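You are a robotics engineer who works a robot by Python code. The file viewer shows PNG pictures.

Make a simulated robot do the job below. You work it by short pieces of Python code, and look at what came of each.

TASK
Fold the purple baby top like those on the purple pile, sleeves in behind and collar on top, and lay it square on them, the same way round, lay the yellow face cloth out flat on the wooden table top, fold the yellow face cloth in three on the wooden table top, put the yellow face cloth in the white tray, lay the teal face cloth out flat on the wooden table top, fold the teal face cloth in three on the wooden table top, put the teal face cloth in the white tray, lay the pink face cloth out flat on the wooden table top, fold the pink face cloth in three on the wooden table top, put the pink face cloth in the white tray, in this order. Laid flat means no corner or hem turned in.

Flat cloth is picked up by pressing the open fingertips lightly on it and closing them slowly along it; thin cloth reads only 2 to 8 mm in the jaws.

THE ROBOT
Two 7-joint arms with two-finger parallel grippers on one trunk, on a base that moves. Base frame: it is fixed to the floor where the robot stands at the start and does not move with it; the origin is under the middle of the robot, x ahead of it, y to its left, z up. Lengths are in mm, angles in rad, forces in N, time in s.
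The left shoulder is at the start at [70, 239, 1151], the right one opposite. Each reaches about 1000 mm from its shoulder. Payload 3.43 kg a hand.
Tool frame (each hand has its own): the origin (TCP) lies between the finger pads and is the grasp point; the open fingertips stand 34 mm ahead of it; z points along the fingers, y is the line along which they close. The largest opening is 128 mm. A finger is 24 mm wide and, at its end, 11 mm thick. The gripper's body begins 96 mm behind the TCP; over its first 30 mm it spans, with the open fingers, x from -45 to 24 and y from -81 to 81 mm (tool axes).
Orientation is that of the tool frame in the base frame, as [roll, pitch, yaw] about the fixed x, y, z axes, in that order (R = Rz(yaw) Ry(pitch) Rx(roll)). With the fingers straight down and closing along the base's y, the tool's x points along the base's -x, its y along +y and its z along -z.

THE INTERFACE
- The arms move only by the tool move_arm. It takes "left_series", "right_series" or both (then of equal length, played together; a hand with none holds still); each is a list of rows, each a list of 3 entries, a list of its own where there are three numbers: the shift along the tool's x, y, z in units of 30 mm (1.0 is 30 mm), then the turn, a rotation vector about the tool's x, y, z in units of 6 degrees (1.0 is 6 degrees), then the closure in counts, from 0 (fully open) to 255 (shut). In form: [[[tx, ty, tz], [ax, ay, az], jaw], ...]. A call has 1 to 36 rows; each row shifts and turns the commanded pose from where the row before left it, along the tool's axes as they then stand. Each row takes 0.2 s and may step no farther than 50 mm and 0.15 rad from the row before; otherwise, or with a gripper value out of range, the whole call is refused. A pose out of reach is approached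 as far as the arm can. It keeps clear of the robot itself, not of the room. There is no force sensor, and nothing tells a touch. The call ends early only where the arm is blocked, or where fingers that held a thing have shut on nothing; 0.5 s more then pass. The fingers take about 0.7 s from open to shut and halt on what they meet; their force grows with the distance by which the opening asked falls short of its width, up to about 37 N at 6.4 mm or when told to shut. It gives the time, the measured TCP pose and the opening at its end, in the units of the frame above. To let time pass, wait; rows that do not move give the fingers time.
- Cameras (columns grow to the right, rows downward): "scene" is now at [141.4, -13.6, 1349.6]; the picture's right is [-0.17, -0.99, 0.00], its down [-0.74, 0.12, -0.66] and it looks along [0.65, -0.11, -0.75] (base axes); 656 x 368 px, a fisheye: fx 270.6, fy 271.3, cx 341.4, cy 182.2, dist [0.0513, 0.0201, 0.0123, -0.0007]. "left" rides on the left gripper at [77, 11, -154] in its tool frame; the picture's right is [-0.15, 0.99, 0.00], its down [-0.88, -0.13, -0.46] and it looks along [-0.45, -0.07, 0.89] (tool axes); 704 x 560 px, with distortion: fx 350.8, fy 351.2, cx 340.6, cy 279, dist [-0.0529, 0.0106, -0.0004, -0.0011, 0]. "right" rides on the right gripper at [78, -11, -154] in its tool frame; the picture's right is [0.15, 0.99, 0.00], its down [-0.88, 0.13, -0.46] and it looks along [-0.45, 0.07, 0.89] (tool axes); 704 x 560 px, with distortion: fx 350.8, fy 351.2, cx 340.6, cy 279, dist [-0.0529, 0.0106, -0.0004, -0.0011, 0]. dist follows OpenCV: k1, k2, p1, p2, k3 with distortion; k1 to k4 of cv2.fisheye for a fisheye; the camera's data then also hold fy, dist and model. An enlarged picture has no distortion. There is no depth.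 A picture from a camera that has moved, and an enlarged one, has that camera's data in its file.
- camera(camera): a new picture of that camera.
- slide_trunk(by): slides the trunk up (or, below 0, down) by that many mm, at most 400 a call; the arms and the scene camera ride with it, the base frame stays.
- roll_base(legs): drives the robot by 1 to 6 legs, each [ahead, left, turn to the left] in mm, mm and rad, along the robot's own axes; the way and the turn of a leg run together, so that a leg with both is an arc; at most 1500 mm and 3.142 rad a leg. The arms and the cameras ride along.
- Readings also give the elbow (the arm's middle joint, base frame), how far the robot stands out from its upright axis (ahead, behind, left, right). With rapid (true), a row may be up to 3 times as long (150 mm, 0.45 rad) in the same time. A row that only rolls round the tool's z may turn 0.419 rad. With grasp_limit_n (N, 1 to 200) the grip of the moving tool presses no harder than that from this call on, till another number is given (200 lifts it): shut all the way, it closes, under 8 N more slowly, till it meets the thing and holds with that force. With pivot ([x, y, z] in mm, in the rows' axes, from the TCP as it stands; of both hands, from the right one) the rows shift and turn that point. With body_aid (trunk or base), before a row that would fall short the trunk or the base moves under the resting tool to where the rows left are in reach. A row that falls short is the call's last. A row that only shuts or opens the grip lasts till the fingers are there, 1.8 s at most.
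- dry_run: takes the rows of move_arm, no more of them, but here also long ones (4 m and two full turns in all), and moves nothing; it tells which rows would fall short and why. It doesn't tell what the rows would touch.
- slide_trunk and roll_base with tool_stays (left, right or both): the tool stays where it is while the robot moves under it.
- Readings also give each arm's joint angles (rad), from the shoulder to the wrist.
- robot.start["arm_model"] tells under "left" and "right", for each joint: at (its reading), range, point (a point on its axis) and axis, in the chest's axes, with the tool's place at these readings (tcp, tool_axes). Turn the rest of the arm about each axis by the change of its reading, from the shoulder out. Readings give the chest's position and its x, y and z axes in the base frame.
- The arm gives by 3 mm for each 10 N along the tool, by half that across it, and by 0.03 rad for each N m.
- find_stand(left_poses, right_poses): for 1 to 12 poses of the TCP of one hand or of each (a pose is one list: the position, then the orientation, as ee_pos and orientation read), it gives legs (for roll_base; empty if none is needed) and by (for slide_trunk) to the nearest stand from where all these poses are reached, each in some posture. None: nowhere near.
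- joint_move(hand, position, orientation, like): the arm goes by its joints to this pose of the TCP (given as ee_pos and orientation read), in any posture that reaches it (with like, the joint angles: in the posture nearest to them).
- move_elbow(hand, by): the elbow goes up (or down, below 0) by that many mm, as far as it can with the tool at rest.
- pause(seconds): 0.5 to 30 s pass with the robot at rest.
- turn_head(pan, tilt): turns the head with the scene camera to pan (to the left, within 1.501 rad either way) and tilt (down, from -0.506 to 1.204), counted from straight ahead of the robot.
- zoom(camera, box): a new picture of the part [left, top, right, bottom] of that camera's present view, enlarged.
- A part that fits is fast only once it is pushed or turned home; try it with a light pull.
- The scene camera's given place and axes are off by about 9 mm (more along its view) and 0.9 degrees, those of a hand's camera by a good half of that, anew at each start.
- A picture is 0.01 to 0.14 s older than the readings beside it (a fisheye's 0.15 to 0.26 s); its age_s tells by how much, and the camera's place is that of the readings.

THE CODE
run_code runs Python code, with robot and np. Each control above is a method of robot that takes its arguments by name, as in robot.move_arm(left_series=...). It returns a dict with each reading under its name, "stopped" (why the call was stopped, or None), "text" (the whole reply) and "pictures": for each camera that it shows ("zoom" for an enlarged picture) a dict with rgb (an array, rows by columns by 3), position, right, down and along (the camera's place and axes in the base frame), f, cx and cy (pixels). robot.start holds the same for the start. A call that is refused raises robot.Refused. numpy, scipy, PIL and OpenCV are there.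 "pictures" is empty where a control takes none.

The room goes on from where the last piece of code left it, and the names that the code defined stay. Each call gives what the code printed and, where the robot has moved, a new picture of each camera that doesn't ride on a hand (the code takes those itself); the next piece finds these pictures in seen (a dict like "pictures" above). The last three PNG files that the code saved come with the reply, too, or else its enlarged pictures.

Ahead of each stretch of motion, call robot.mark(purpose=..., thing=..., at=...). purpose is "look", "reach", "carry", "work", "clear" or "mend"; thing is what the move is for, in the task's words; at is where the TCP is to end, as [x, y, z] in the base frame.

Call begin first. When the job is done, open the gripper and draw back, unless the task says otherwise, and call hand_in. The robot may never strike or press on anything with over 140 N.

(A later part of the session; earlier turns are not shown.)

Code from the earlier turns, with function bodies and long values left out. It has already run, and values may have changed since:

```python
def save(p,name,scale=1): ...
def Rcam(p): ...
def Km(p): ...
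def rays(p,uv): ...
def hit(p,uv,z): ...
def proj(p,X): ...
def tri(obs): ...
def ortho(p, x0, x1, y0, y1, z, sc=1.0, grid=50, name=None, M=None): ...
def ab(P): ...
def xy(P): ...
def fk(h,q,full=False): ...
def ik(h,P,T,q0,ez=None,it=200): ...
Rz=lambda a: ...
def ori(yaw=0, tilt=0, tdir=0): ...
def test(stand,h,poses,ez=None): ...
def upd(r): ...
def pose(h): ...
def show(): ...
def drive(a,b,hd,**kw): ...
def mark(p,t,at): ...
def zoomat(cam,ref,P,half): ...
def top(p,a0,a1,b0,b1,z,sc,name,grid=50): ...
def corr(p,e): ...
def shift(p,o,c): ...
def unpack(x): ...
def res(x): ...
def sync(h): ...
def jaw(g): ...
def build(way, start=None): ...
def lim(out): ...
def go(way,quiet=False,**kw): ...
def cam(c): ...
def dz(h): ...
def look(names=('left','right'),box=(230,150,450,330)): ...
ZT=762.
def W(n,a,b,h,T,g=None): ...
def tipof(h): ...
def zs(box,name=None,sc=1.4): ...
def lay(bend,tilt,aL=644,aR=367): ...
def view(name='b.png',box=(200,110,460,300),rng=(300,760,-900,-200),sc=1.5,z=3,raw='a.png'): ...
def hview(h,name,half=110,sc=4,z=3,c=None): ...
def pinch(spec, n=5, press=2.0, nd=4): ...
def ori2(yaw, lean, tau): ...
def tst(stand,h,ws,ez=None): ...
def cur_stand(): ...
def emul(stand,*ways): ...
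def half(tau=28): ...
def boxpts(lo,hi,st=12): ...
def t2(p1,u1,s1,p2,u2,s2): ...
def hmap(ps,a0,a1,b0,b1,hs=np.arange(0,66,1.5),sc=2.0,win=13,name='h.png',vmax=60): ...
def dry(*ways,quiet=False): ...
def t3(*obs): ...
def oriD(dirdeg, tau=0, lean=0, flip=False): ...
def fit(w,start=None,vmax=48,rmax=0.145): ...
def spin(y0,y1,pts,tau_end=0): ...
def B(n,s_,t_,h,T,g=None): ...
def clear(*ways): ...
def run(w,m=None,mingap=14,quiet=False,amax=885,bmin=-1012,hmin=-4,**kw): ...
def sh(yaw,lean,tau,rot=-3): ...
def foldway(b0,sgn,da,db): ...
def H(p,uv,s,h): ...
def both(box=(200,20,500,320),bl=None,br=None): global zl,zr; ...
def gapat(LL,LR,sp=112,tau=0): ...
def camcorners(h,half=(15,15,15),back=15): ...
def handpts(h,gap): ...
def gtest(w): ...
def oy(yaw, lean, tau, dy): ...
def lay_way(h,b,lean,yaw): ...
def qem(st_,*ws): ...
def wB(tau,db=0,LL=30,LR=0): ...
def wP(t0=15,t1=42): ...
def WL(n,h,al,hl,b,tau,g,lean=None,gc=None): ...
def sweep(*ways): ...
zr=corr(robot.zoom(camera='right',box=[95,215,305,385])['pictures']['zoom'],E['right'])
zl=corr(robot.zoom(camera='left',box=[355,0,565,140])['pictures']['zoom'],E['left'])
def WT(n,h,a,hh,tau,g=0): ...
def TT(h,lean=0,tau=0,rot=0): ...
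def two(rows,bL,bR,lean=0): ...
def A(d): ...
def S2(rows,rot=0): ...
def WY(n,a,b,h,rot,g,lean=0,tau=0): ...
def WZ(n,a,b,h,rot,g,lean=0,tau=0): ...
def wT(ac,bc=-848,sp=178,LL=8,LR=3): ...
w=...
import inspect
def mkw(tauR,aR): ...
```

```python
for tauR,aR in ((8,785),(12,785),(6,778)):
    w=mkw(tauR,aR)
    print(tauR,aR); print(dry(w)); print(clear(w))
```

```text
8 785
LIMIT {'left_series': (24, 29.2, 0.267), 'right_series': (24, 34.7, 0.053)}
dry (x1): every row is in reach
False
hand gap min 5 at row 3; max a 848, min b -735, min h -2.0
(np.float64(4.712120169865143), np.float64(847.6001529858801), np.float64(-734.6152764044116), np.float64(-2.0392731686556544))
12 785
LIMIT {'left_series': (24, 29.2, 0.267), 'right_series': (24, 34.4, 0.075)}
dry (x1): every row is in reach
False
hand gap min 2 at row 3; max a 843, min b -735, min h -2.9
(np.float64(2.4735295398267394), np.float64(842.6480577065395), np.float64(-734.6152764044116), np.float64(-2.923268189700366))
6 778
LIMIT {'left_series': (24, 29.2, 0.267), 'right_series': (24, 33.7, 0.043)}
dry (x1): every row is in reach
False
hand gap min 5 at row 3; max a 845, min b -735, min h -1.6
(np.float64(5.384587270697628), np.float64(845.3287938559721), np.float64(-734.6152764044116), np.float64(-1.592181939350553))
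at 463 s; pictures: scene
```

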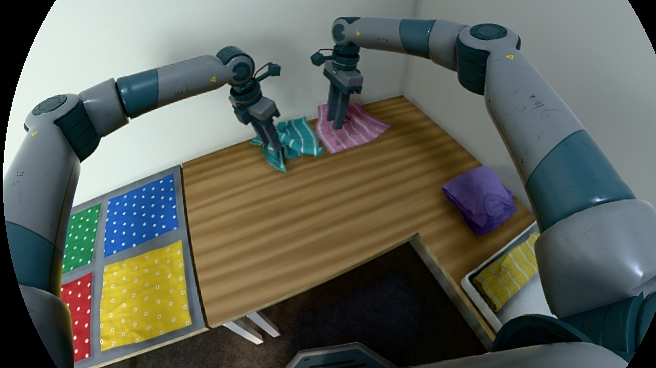

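```python
def mkw(tauR,aR,lR,lL):
    TR=sh(-90,lR,tauR,0); TL=sh(60,lL,0,0)
    w={'left':[W(8,748,-424,45,TL,4),W(2,750,-429,8,TL,4),W(2,750,-429,0.6,TL,4),W(1,750,-429,0.6,TL,4),W(8,738,-335,0.6,TL,4),W(1,738,-335,0.6,TL,4),W(5,705,-345,80,sh(90,8,0,0),36)],
       'right':[W(8,aR-2,-593,50,TR,4),W(2,aR,-590,8,TR,4),W(2,aR,-590,1.4,TR,4),W(1,aR,-590,1.4,TR,4),W(8,aR,-590,1.4,TR,4),W(1,aR,-590,1.4,TR,4),W(5,725,-605,85,sh(-90,-8,0,0),36)]}
    return w
for args in ((6,783,-7,4),(5,780,-7,4),(8,785,-8,5)):
    w=mkw(*args)
    print(args); print(dry(w)); print(clear(w))
```

```text
(6, 783, -7, 4)
LIMIT {'left_series': (27, 24.2, 0.168), 'right_series': (27, 28.5, 0.03)}
dry (x1): right hand would fall short: row 10, 11, 12, 13, 14, 15, 16, 17, 18, 19, 20, 21, 22 (row 10: the arm is stretched; short by 10.0 mm and 0.0 rad; another posture of the arm reaches the last pose; with body_aid the robot looks for a place from which the rows are in reach)
False
hand gap min 26 at row 5; max a 851, min b -735, min h -1.4
(np.float64(25.949729356540107), np.float64(850.6421080942534), np.float64(-734.6152764044116), np.float64(-1.414110618250902))
(5, 780, -7, 4)
LIMIT {'left_series': (27, 24.2, 0.168), 'right_series': (27, 28.1, 0.025)}
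dry (x1): right hand would fall short: row 10, 11, 12, 13, 14, 15, 16, 17, 18, 19, 20, 21, 22 (row 10: the arm is stretched; short by 20.0 mm and 0.0 rad; another posture of the arm reaches the last pose; with body_aid the robot looks for a place from which the rows are in reach)
False
hand gap min 26 at row 5; max a 850, min b -735, min h -1.2
(np.float64(26.290185109721413), np.float64(849.9239505193586), np.float64(-734.6152764044117), np.float64(-1.1905753552940723))
(8, 785, -8, 5)
LIMIT {'left_series': (27, 24.3, 0.168), 'right_series': (27, 28.6, 0.039)}
dry (x1): every row is in reach
False
hand gap min 30 at row 5; max a 848, min b -735, min h -2.1
(np.float64(30.248024910323995), np.float64(848.1668972813501), np.float64(-734.6152764044116), np.float64(-2.0641660011158365))
at 463 s; pictures: scene
```

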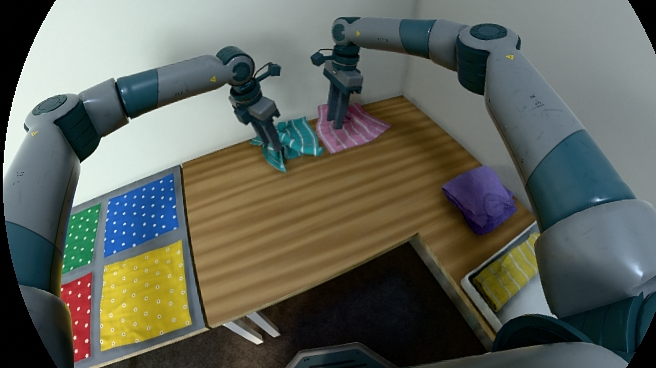

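```python
TR=sh(-90,-8,9,0); TL=sh(60,5,0,0)
w={'left':[W(9,748,-424,45,TL,4),W(2,750,-429,9,TL,4),W(2,750,-429,1.0,TL,4),W(1,750,-429,1.0,TL,4),W(8,738,-335,1.0,TL,4),W(1,738,-335,1.0,TL,4),W(2,736,-335,25,TL,4),W(5,700,-345,90,sh(90,8,0,0),36)],
   'right':[W(9,783,-593,50,TR,4),W(2,785,-590,10,TR,4),W(2,785,-590,2.8,TR,4),W(1,785,-590,2.8,TR,4),W(8,785,-590,2.8,TR,4),W(1,785,-590,2.8,TR,4),W(2,783,-591,28,TR,4),W(5,715,-610,95,sh(-90,-8,0,0),36)]}
r=run(w,('work','teal face cloth',(738,-335,1)))
if r is not None:
    both(); zs((215,95,400,225),'a.png')
```

```text
hand gap min 29 at row 12; max a 846, min b -735, min h -0.9
dry (x1): every row is in reach
t 470.5 stop None stand [   5.2 -288.9] hd 26.6 chest z 1156.7
left [ 699.1 -340.2  886.4] z-ax [0.0, -0.14, -0.99] y-ax [-1.0, -0.0, -0.0] gap 36.3 elbow [ 567.1    5.7 1160. ] q [1.59, 0.6, -1.69, 1.57, -1.52, 1.32, -0.29]
right [ 715.7 -614.6  891.2] z-ax [-0.0, 0.13, -0.99] y-ax [1.0, 0.0, -0.0] gap 35.6 elbow [ 384.7 -718.4 1187. ] q [1.67, 0.19, -1.94, 0.87, -1.14, 1.32, -1.28]
  dev left [-0.9  0.1  0.7] rot 0.002 gap 36.3
  dev right [0.7 0.1 0.5] rot 0.006 gap 35.6
at 470 s; pictures: scene, b.png, c.png, a.png
```

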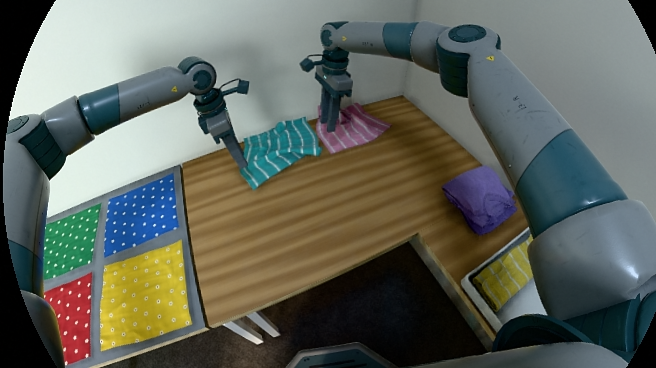

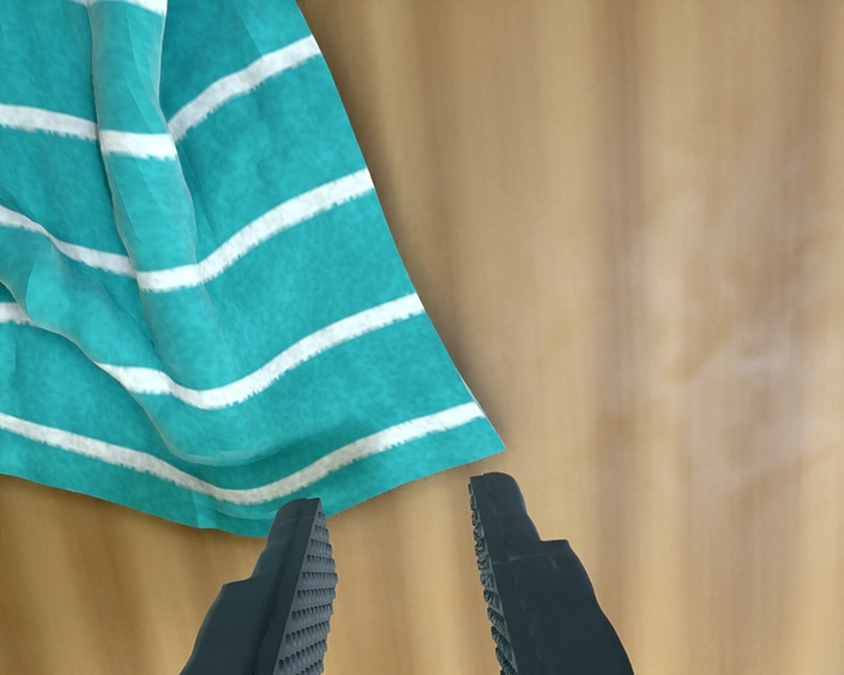

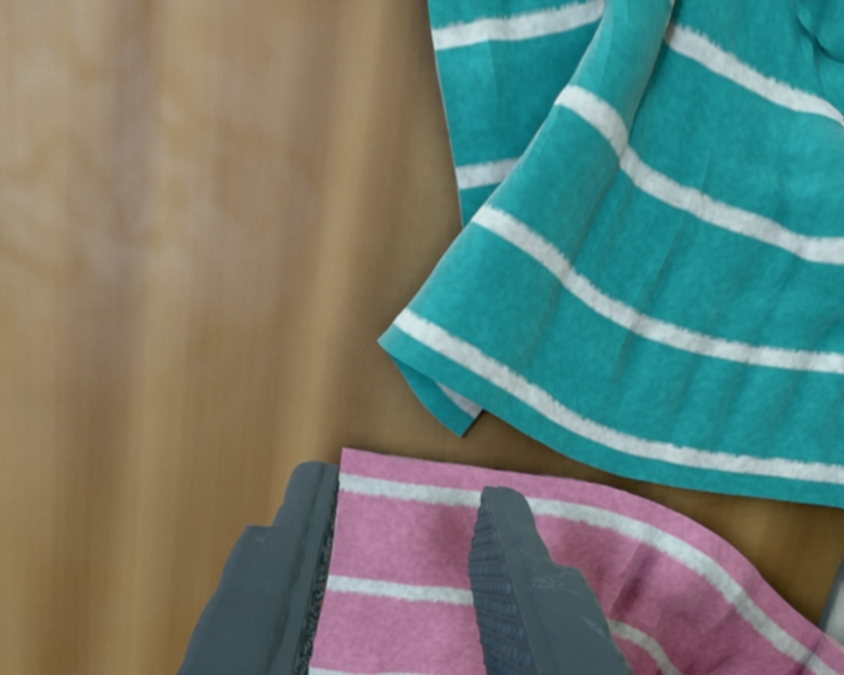

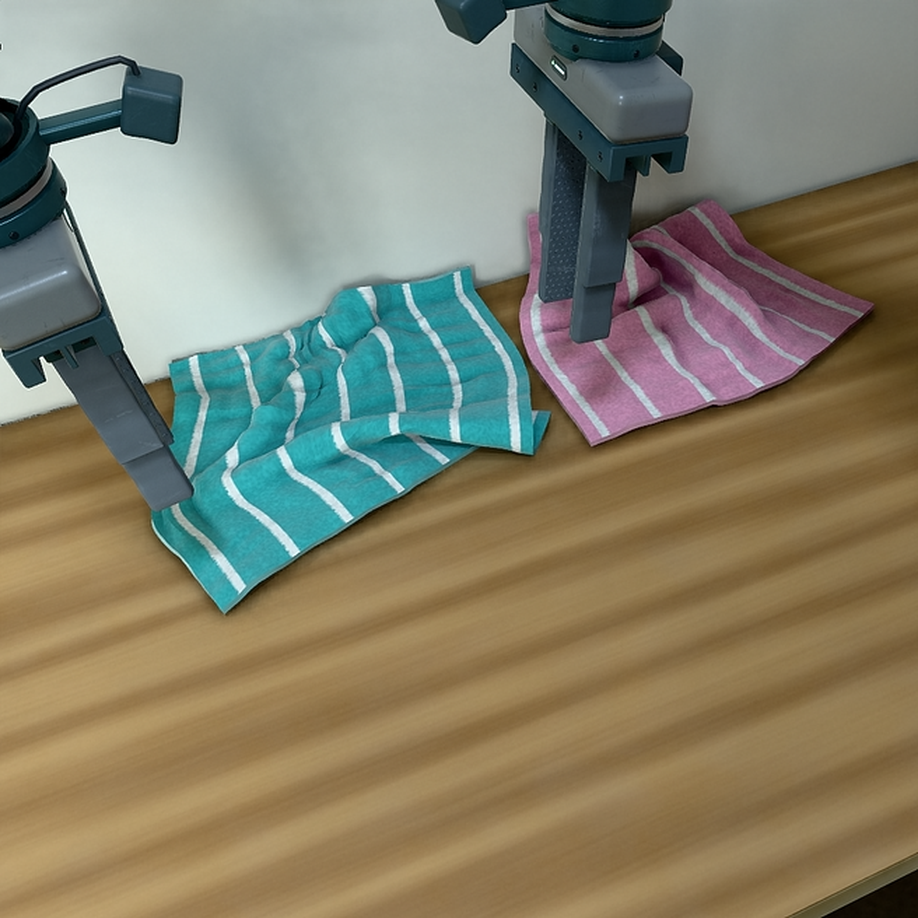

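```python
sc=cam('scene')
pa=zs((215,95,400,225),'a.png')
print('L corner',H(zl,(505,452),1.2,4), H(pa,(226,613),1.4,4))
print(t3((zl,(505,452),1.2),(pa,(226,613),1.4)))
for uv in [(478,404),(418,295),(368,170),(315,38),(420,480),(330,515),(240,535)]:
    print('L',uv,H(zl,uv,1.2,4))
for uv in [(433,38),(457,178),(462,228),(520,165),(600,12),(380,341),(462,436),(485,410),(343,448)]:
    print('R',uv,H(zr,uv,1.2,4))
print('apex',t3((zr,(380,341),1.2),(pa,(535,455),1.4)))
print('tip',t3((zr,(462,436),1.2),(pa,(549,412),1.4)))
print('stripe5 hem',t3((zr,(457,178),1.2),(pa,(447,462),1.4)))
print('stripe4 hem',t3((zr,(433,38),1.2),(pa,(402,490),1.4)))
print('stripe5 ridge',t3((zr,(558,95),1.2),(pa,(395,430),1.4)))
print('stripe6 ridge',t3((zr,(476,215),1.2),(pa,(455,440),1.4)))
top(zr,640,840,-660,-460,4,4,'c.png',20)
top(zl,620,820,-480,-280,4,4,'b.png',20)
```

```text
L corner [ 662. -344.] [ 665. -349.]
(array([ 662.2, -347. ,    7.4]), [1.9, 1.9])
L (478, 404) [ 670. -363.]
L (418, 295) [ 686. -402.]
L (368, 170) [ 697. -443.]
L (315, 38) [ 708. -481.]
L (420, 480) [ 694. -339.]
L (330, 515) [ 730. -330.]
L (240, 535) [ 765. -327.]
R (433, 38) [ 708. -477.]
R (457, 178) [ 722. -515.]
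R (462, 228) [ 726. -530.]
R (520, 165) [ 743. -508.]
R (600, 12) [ 760. -462.]
R (380, 341) [ 703. -571.]
R (462, 436) [ 739. -601.]
R (485, 410) [ 745. -590.]
R (343, 448) [ 695. -611.]
apex (array([ 703.2, -571.8,    5.4]), [0.6, 0.6])
tip (array([ 738.6, -600.1,    4.9]), [0.5, 0.5])
stripe5 hem (array([ 721.9, -516.1,    7.6]), [0.1, 0.1])
stripe4 hem (array([ 707.7, -479.1,   10.8]), [0.2, 0.2])
stripe5 ridge (array([ 747.7, -491.9,   25.7]), [0.3, 0.3])
stripe6 ridge (array([ 729.7, -526.7,   16.7]), [0.5, 0.5])
at 470 s; pictures: a.png, c.png, b.png
```

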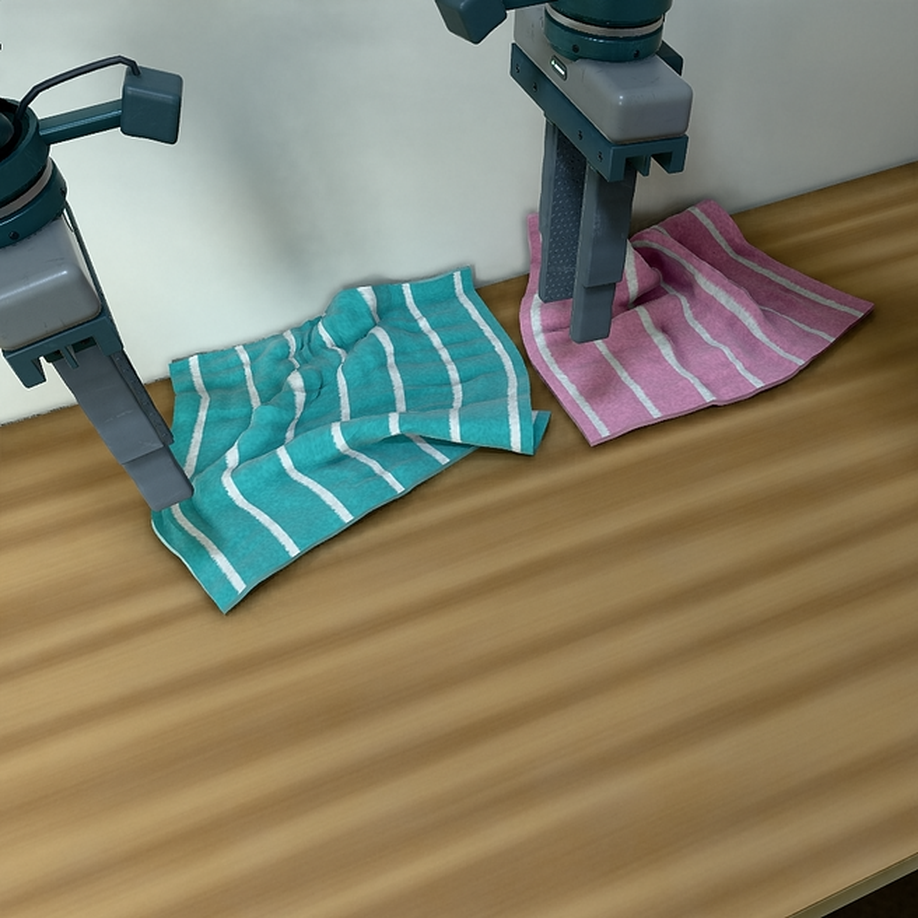

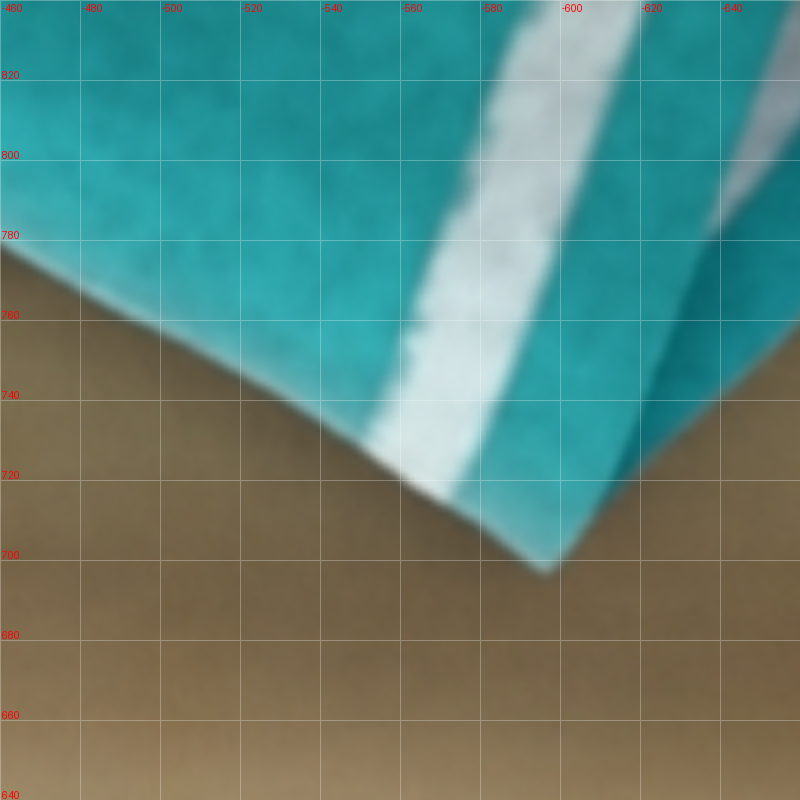

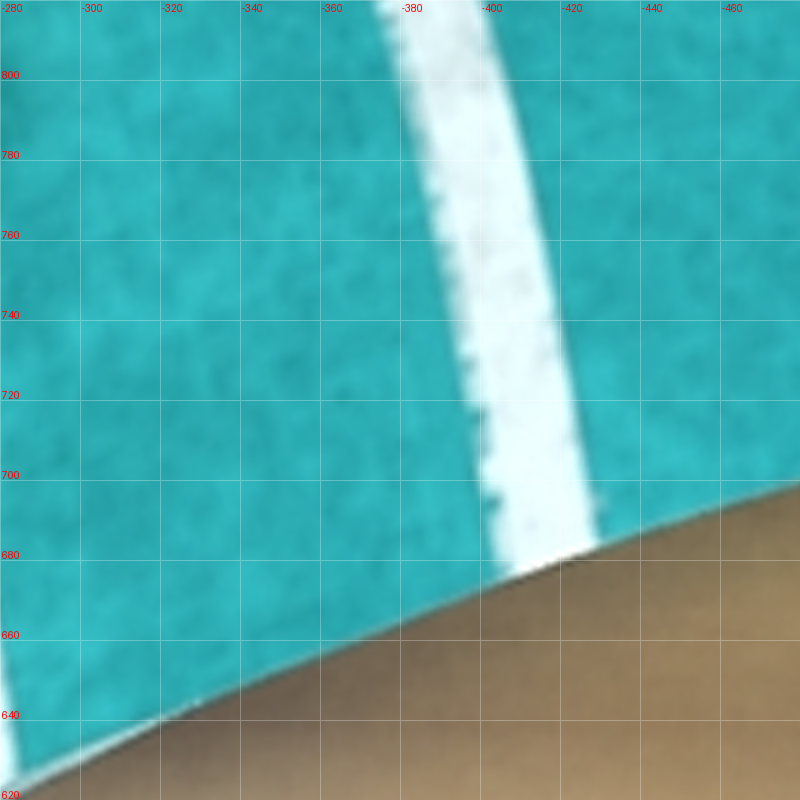

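```python
TR=sh(-90,0,0,0)
g0,g1=50,116
ac=729+g0/2; ac1=ac-(g1-g0)/2
w={'right':[W(5,ac-2,-512,48,TR,g0),W(2,ac,-505,12,TR,g0),W(2,ac,-505,0.2,TR,g0),W(1,ac,-505,0.2,TR,g0),W(8,ac1,-505,0.2,TR,g1),W(1,ac1,-505,0.2,TR,g1),W(2,ac1,-507,28,TR,g1),W(5,680,-590,95,sh(-90,-6,0,0),38)]}
print(clear(w)); print(dry(w))
```

```text
hand gap min 24 at row 4; max a 835, min b -709, min h 0.2
(np.float64(24.212215529244578), np.float64(835.0), np.float64(-708.7057335240661), np.float64(0.20000000000004547))
dry (x1): every row is in reach
True
at 470 s; pictures: scene
```

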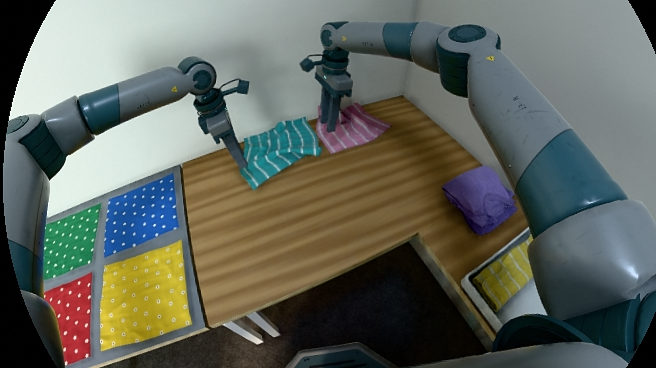

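```python
r=run(w,('work','teal face cloth',(ac1,-505,0)))
if r is not None:
    both(); pa=zs((215,95,400,225),'a.png')
```

```text
hand gap min 24 at row 4; max a 835, min b -709, min h 0.2
dry (x1): every row is in reach
t 476.1 stop None stand [   5.2 -288.9] hd 26.6 chest z 1158.0
left [ 699.5 -340.3  886.4] z-ax [0.0, -0.14, -0.99] y-ax [-1.0, -0.0, -0.0] gap 36.3 elbow [ 567.1    5.7 1161. ] q [1.59, 0.6, -1.69, 1.57, -1.52, 1.32, -0.29]
right [ 680.2 -593.3  891. ] z-ax [0.0, 0.1, -0.99] y-ax [1.0, 0.0, 0.0] gap 38.1 elbow [ 371.2 -741.8 1208. ] q [1.72, 0.25, -1.98, 1.13, -1.18, 1.26, -1.11]
  dev right [0.2 0.2 0.2] rot 0.004 gap 38.1
at 476 s; pictures: scene, b.png, c.png, a.png
```

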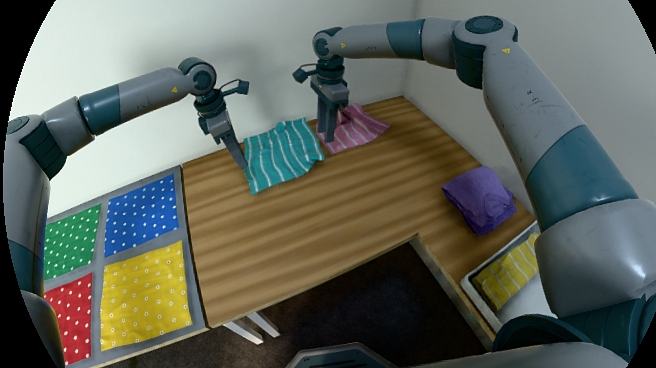

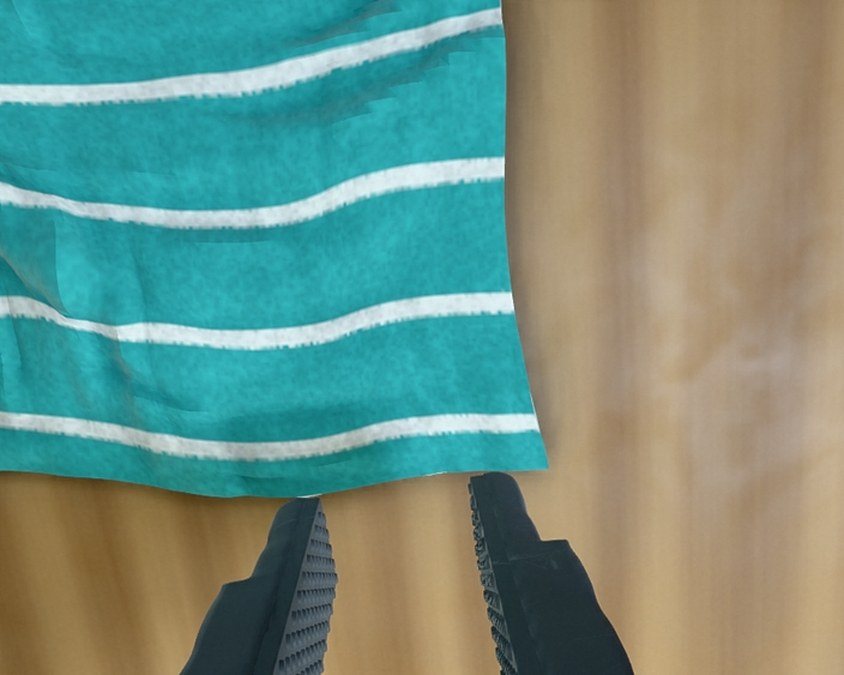

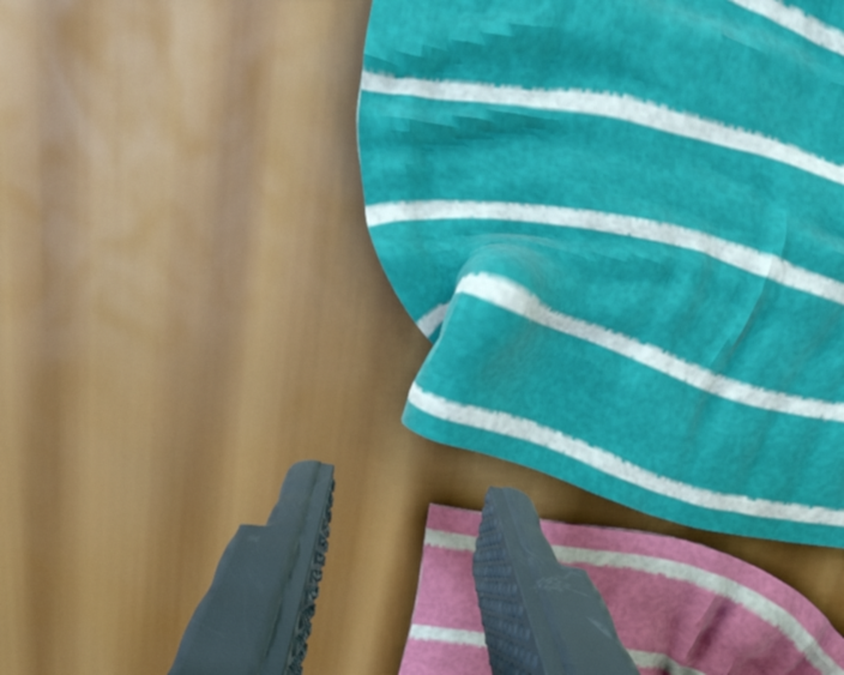

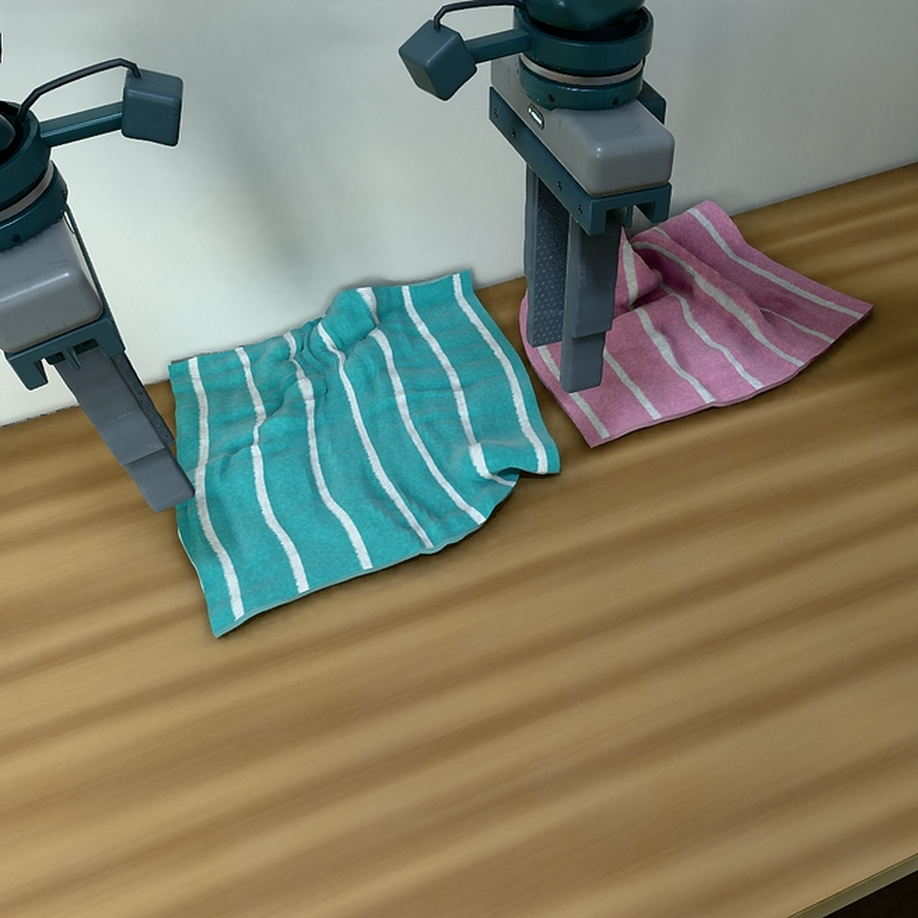

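```python
for uv in [(403,420),(412,390),(430,340),(418,322),(367,220),(358,130),(365,75),(460,285),(480,452),(560,480),(700,528),(428,505)]:
    print('R',uv,H(zr,uv,1.2,4))
print('apex',t3((zr,(403,420),1.2),(pa,(560,471),1.4)))
print('s6 ridge',t3((zr,(460,285),1.2),(pa,(481,476),1.4)))
print('s6 hem',t3((zr,(422,328),1.2),(pa,(513,485),1.4)))
print('s5 hem',t3((zr,(367,215),1.2),(pa,(483,521),1.4)))
print('L corner',H(zl,(548,468),1.2,4),t3((zl,(548,468),1.2),(pa,(217,636),1.4)))
for uv in [(535,420),(513,303),(505,167),(502,15),(440,473),(320,495)]:
    print('L',uv,H(zl,uv,1.2,4))
p1=zs((295,148,335,178),'a.png')
p2=robot.zoom(camera='right',box=[300,100,420,240])['pictures']['zoom']; save(p2,'c.png')
p3=cam('left'); save(p3,'b.png')
```

```text
R (403, 420) [ 680. -581.]
R (412, 390) [ 681. -569.]
R (430, 340) [ 685. -551.]
R (418, 322) [ 680. -546.]
R (367, 220) [ 658. -516.]
R (358, 130) [ 652. -490.]
R (365, 75) [ 652. -474.]
R (460, 285) [ 693. -532.]
R (480, 452) [ 710. -589.]
R (560, 480) [ 743. -595.]
R (700, 528) [ 802. -606.]
R (428, 505) [ 694. -612.]
apex (array([ 679.6, -580.2,    8.4]), [0.1, 0.1])
s6 ridge (array([ 692.3, -530.5,   15.2]), [1.3, 1.3])
s6 hem (array([ 681.7, -547.2,    8.5]), [0.3, 0.3])
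s5 hem (array([ 658. , -515.1,   11.7]), [0.3, 0.3])
L corner [ 648. -336.] (array([ 647.9, -338.2,    7.6]), [1.1, 1.1])
L (535, 420) [ 651. -354.]
L (513, 303) [ 655. -395.]
L (505, 167) [ 654. -437.]
L (502, 15) [ 650. -479.]
L (440, 473) [ 687. -340.]
L (320, 495) [ 733. -338.]
at 476 s; pictures: a.png, c.png, b.png
```

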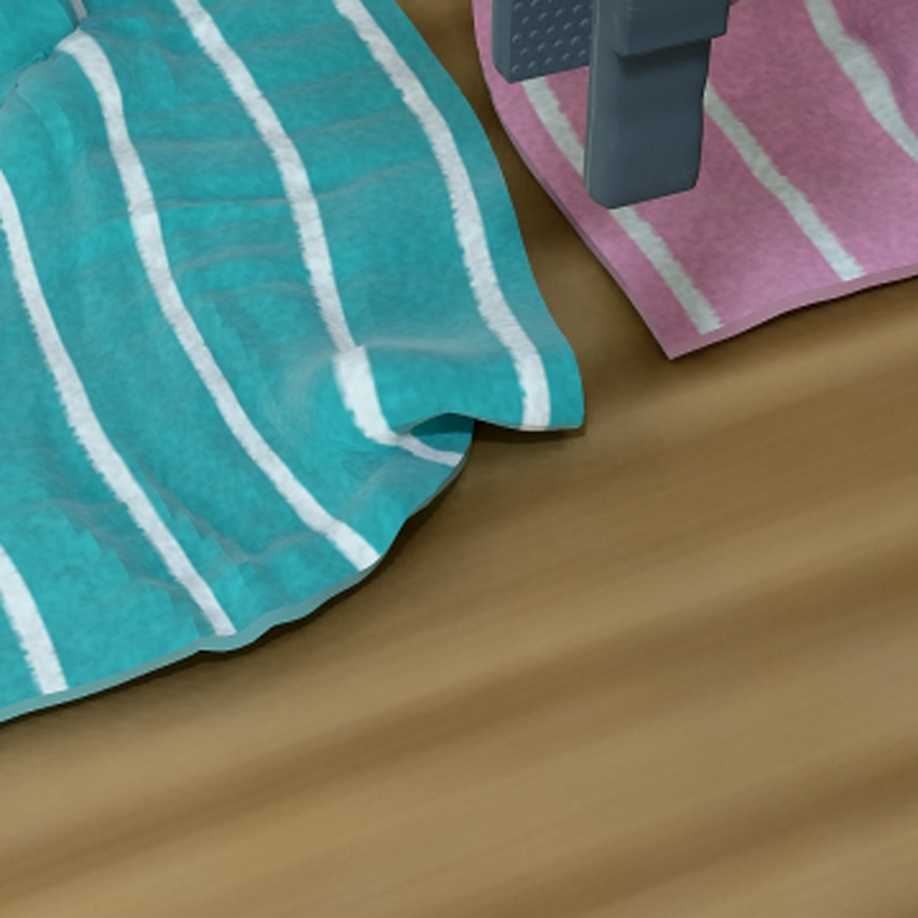

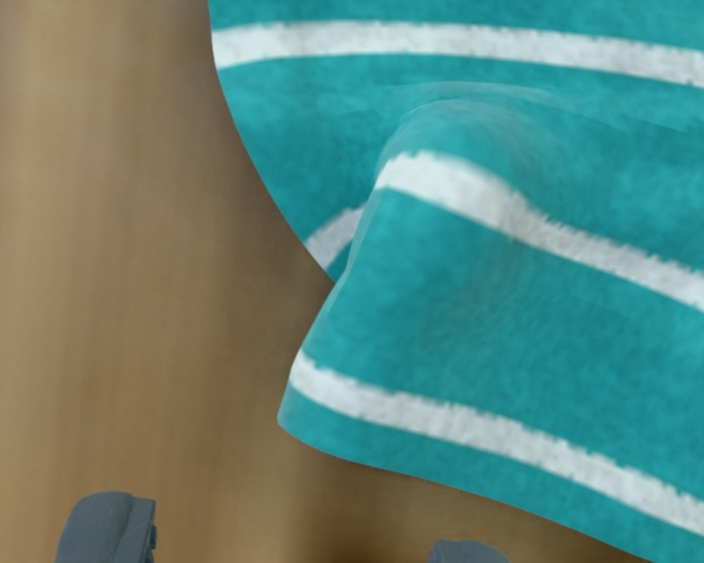

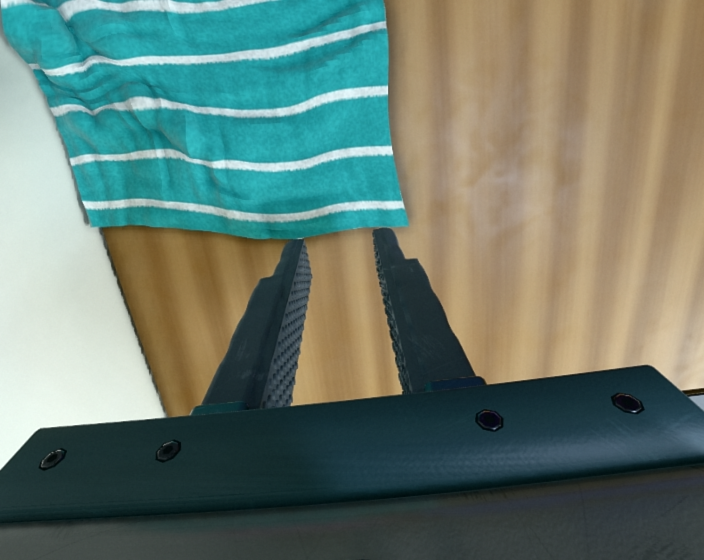

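```python
TL=TT('left',9,0,0); TR=TT('right',-9,0,10)
TL2=TT('left',9,-15,0); TR2=TT('right',-9,-22,0)
w1={'left':[W(3,683,-351,35,TL,38),W(2,682,-353,9,TL,38),W(2,682,-353,1.4,TL,38),W(1,682,-353,1.4,TL,38),W(6,682,-353,1.4,TL,0)],
    'right':[W(3,691,-524,35,TR,38),W(2,693,-518,9,TR,38),W(2,693,-518,1.4,TR,38),W(1,693,-518,1.4,TR,38),W(6,693,-518,1.4,TR,0)]}
w2={'left':[W(2,680,-351,35,TL,0),W(5,630,-328,140,TL2,0)],
    'right':[W(2,688,-519,35,TR,0),W(5,630,-498,140,TR2,0)]}
print(clear(w1,w2)); print(dry(w1,w2))
```

```text
hand gap min 21 at row 5; max a 800, min b -678, min h -0.5
(np.float64(20.935449292006428), np.float64(800.3161616503684), np.float64(-677.6759329118743), np.float64(-0.47721358048283946))
dry (x1): every row is in reach
True
at 476 s; pictures: scene
```

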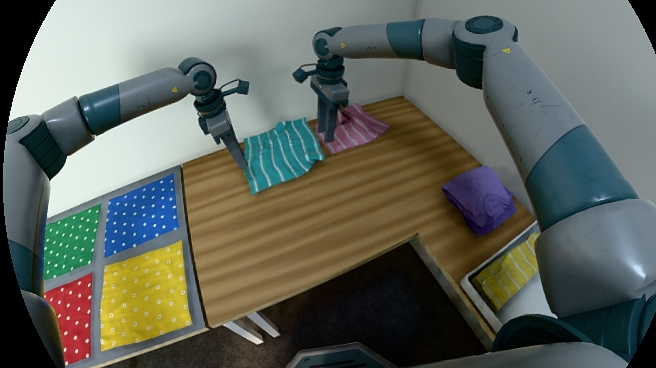

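```python
r=run(w1,('reach','teal face cloth',(687,-435,1)))
print({k:v for k,v in r.items() if 'open' in k or 'gap' in k} if r else None)
print([k for k in r.keys()])
```

```text
hand gap min 21 at row 5; max a 786, min b -678, min h -0.5
dry (x1): every row is in reach
t 484.8 stop None stand [   5.2 -288.9] hd 26.6 chest z 1158.0
left [ 681.4 -346.8  798.4] z-ax [0.0, -0.16, -0.99] y-ax [-1.0, -0.0, -0.0] gap 3.5 elbow [ 564.3    1.4 1110. ] q [1.46, 0.59, -1.72, 1.58, -1.63, 1.2, -0.26]
right [ 694.2 -523.   798.8] z-ax [-0.02, 0.15, -0.99] y-ax [0.98, 0.17, 0.0] gap 4.4 elbow [ 398.8 -687.3 1136. ] q [1.55, 0.11, -1.95, 0.96, -1.22, 1.19, -1.29]
  dev left [-0.6  0.8  1.4] rot 0.002 gap 3.5
  dev right [0.2 0.2 1.8] rot 0.006 gap 4.4
{'left_finger_gap': 3.5, 'right_finger_gap': 4.4}
['stopped', 'text', 'time', 'left_ee_pos', 'left_orientation', 'left_finger_gap', 'left_joint angles', 'left_elbow', 'right_ee_pos', 'right_orientation', 'right_finger_gap', 'right_joint angles', 'right_elbow', "left joints allow a turn about the tool's z of", "right joints allow a turn about the tool's z of", 'trunk travel left (down, up)', 'robot x, y, heading', 'stands out', 'chest position', 'chest axes', 'head pan, tilt', 'pictures']
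at 485 s; pictures: scene
```

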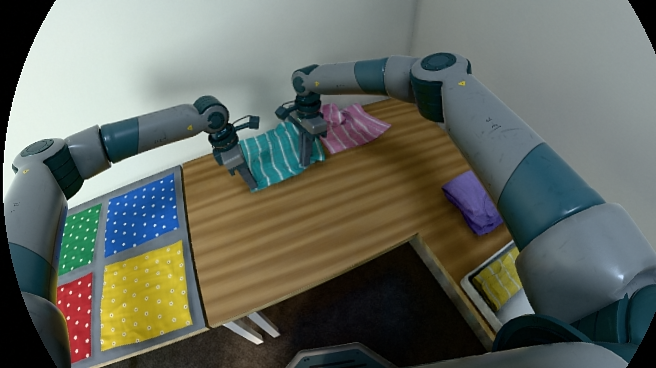

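```python
r=run(w2,('carry','teal face cloth',(630,-413,140)))
if r is not None:
    pa=zs((215,95,385,225),'a.png')
    save(cam('right'),'c.png'); save(cam('left'),'b.png')
```

```text
hand gap min 21 at row 0; max a 800, min b -622, min h -0.5
dry (x1): every row is in reach
t 487.8 stop None stand [   5.2 -288.9] hd 26.6 chest z 1158.0
left [ 638.7 -322.7  935.2] z-ax [-0.26, -0.16, -0.95] y-ax [-0.97, 0.0, 0.26] gap 3.5 elbow [ 561.4   26.9 1166. ] q [1.59, 0.65, -1.59, 1.6, -1.26, 1.49, -0.3]
right [ 642.1 -503.6  933.5] z-ax [-0.37, 0.15, -0.92] y-ax [0.93, -0.0, -0.37] gap 4.2 elbow [ 408.  -655.5 1196. ] q [1.68, 0.03, -1.88, 0.83, -0.98, 1.69, -1.1]
  dev left [0.  0.  0.8] rot 0.004 gap 3.5
  dev right [-0.5 -0.3  0.4] rot 0.004 gap 4.2
at 488 s; pictures: scene, a.png, c.png, b.png
```

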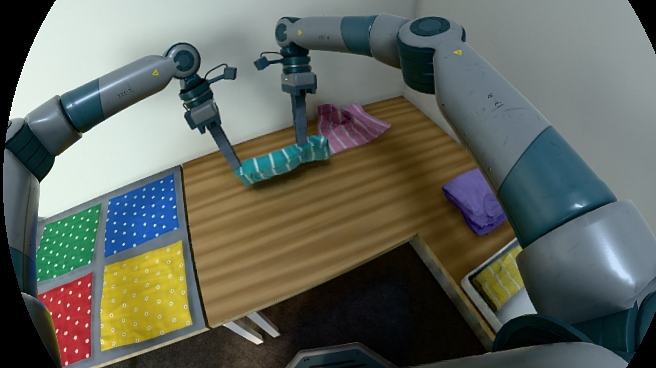

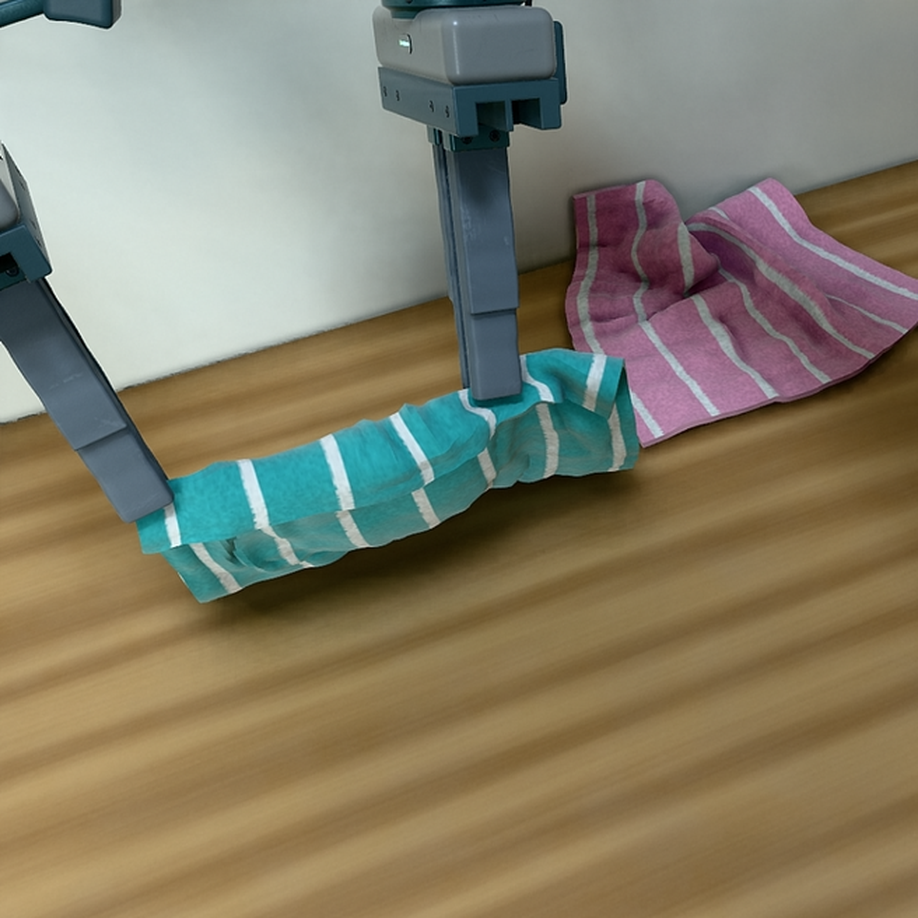

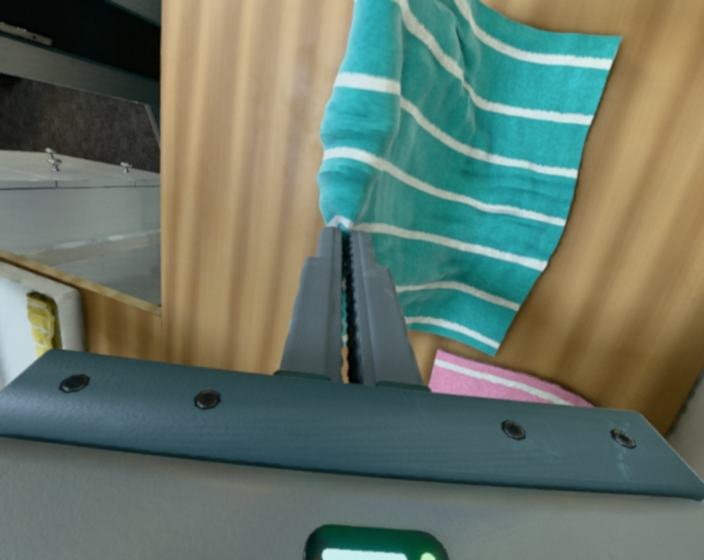

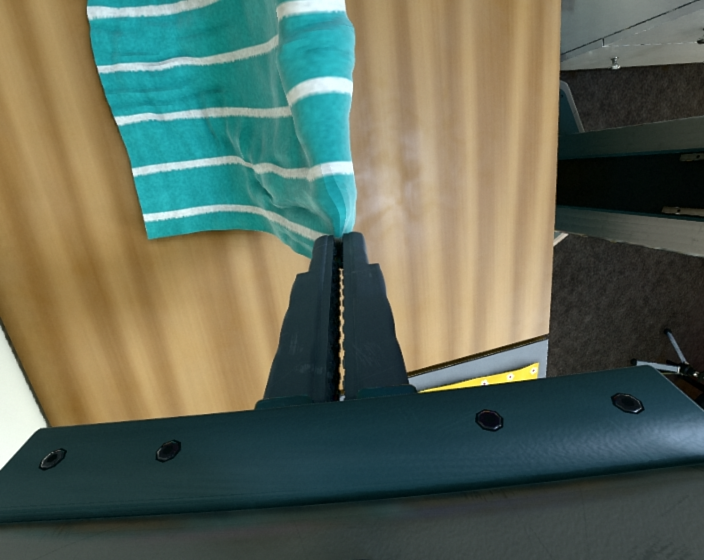

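```python
p1=zs((280,125,340,175),'a.png')
p2=zs((225,150,285,200),'b.png')
def scr(p,P):
    # project table-frame point to picture p
    Pw=Rz(45)@np.array([P[0],P[1],0.]); Pw[2]=P[2]+ZT
    d=Pw-np.array(p['position'])
    return (p['cx']+p['f']*d@np.array(p['right'])/(d@np.array(p['along'])))*1.4,(p['cy']+p['f']*d@np.array(p['down'])/(d@np.array(p['along'])))*1.4
print(tipof('left'),tipof('right'))
print(p1['position'],Rz(45).T@np.array(p1['position']))
for hh in (140,120,100):
    print(hh,H(pa,(141,553),1.4,hh),H(pa,(350,512),1.4,hh),H(pa,(420,487),1.4,hh),H(pa,(612,418),1.4,hh))
print(H(pa,(150,512),1.4,140),H(pa,(497,398),1.4,140))
```

```text
[ 629.9 -328.1  140.8] [ 629.6 -498.4  140.3]
[ 334.9 -152.  1354.5] [ 129.3 -344.3 1354.5]
140 [ 605. -318.] [ 587. -409.] [ 587. -444.] [ 589. -545.]
120 [ 626. -316.] [ 607. -412.] [ 608. -448.] [ 610. -554.]
100 [ 647. -315.] [ 627. -415.] [ 628. -452.] [ 630. -562.]
[ 629. -327.] [ 629. -500.]
at 488 s; pictures: a.png, b.png
```

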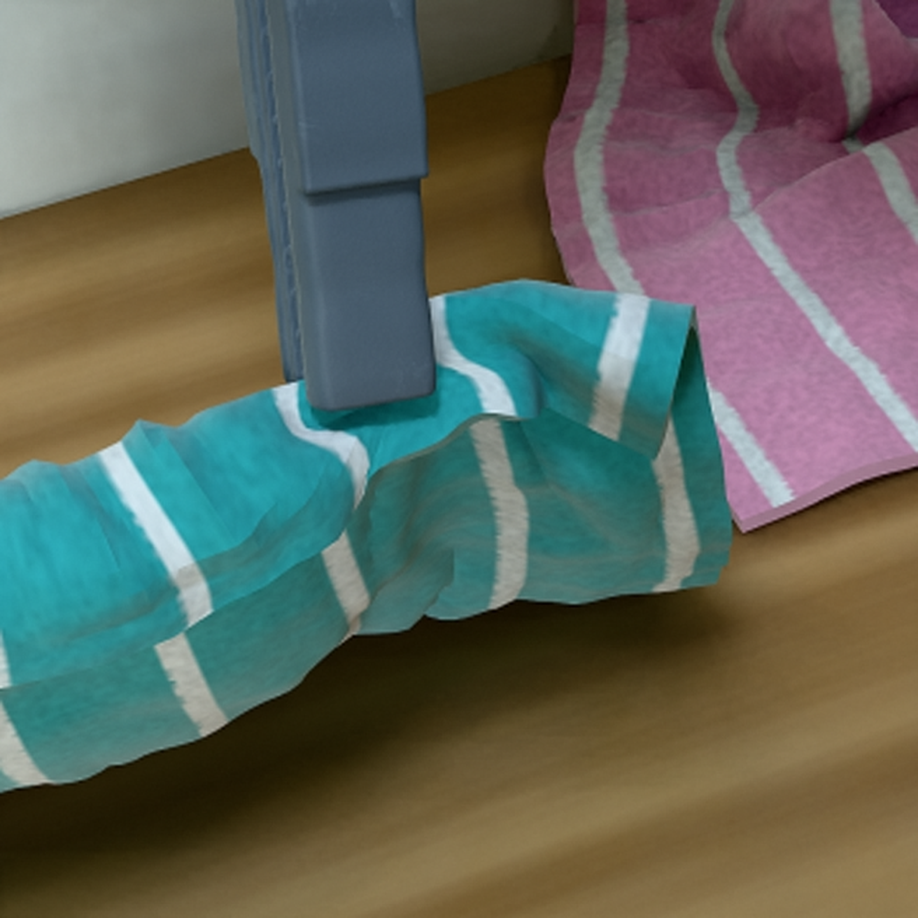

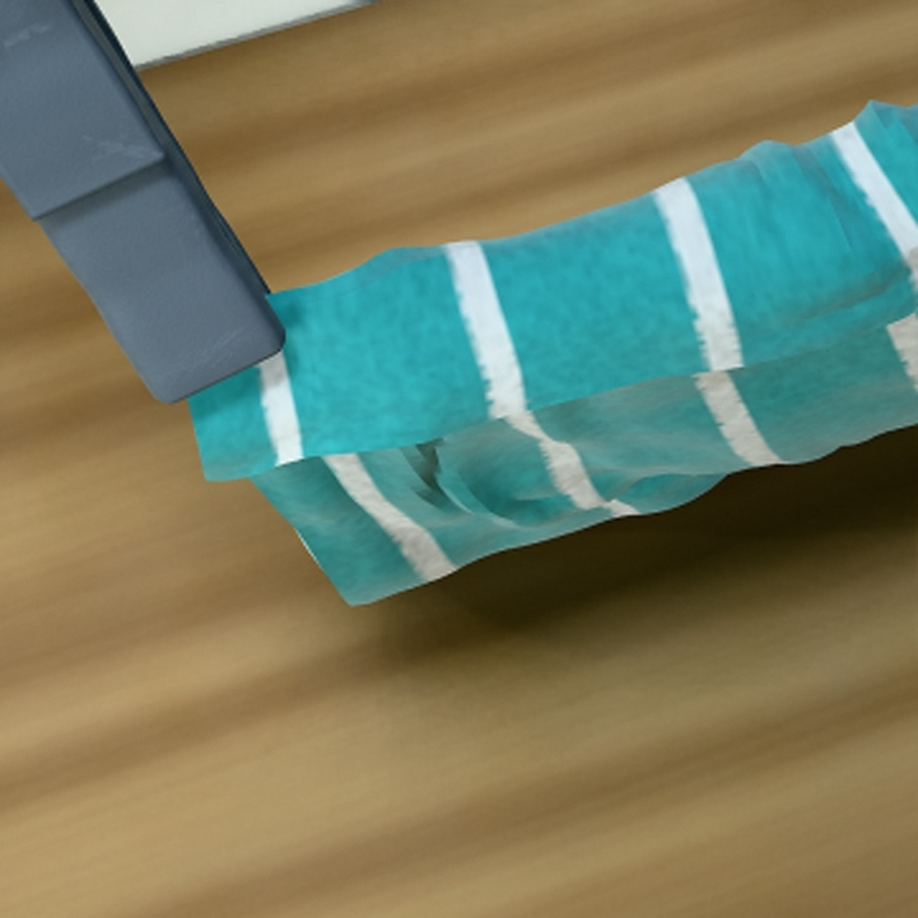

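```python
seq=[(3,560,122,-24,-315),(3,490,85,-30,-307),(3,440,52,-33,-305),(2,447,28,-33,-305),(2,452,14,-30,-305),(3,440,9,-15,-305),(3,424,4.5,0,-305)]
w={'left':[W(n,a,b,h,TT('left',8,t,0),0) for n,a,h,t,b in seq],
   'right':[W(n,a,b-171,h,TT('right',-8,t,0),0) for n,a,h,t,b in seq]}
r=run(w,('carry','teal face cloth',(424,-390,4)))
if r is not None:
    pa=zs((215,125,385,295),'a.png')
    save(cam('right'),'c.png'); save(cam('left'),'b.png')
```

```text
hand gap min 18 at row 3; max a 800, min b -602, min h 2.8
dry (x1): every row is in reach
t 492.9 stop None stand [   5.1 -288.9] hd 26.6 chest z 1151.2
left [ 423.8 -300.4  800.5] z-ax [-0.0, -0.14, -0.99] y-ax [-1.0, 0.0, 0.0] gap 3.3 elbow [ 553.   41. 1089.] q [1.41, 0.68, -1.8, 2.4, -1.97, 1.32, 0.51]
right [ 422.7 -481.4  802.5] z-ax [-0.0, 0.14, -0.99] y-ax [1.0, -0.0, -0.0] gap 4.2 elbow [ 332.3 -801.9 1193. ] q [1.71, 0.41, -2.09, 2.12, -1.68, 0.97, -0.2]
  dev left [-0.2 -0.1  0.3] rot 0.004 gap 3.3
  dev right [-1.3 -0.7  2.3] rot 0.001 gap 4.2
at 493 s; pictures: scene, a.png, c.png, b.png
```

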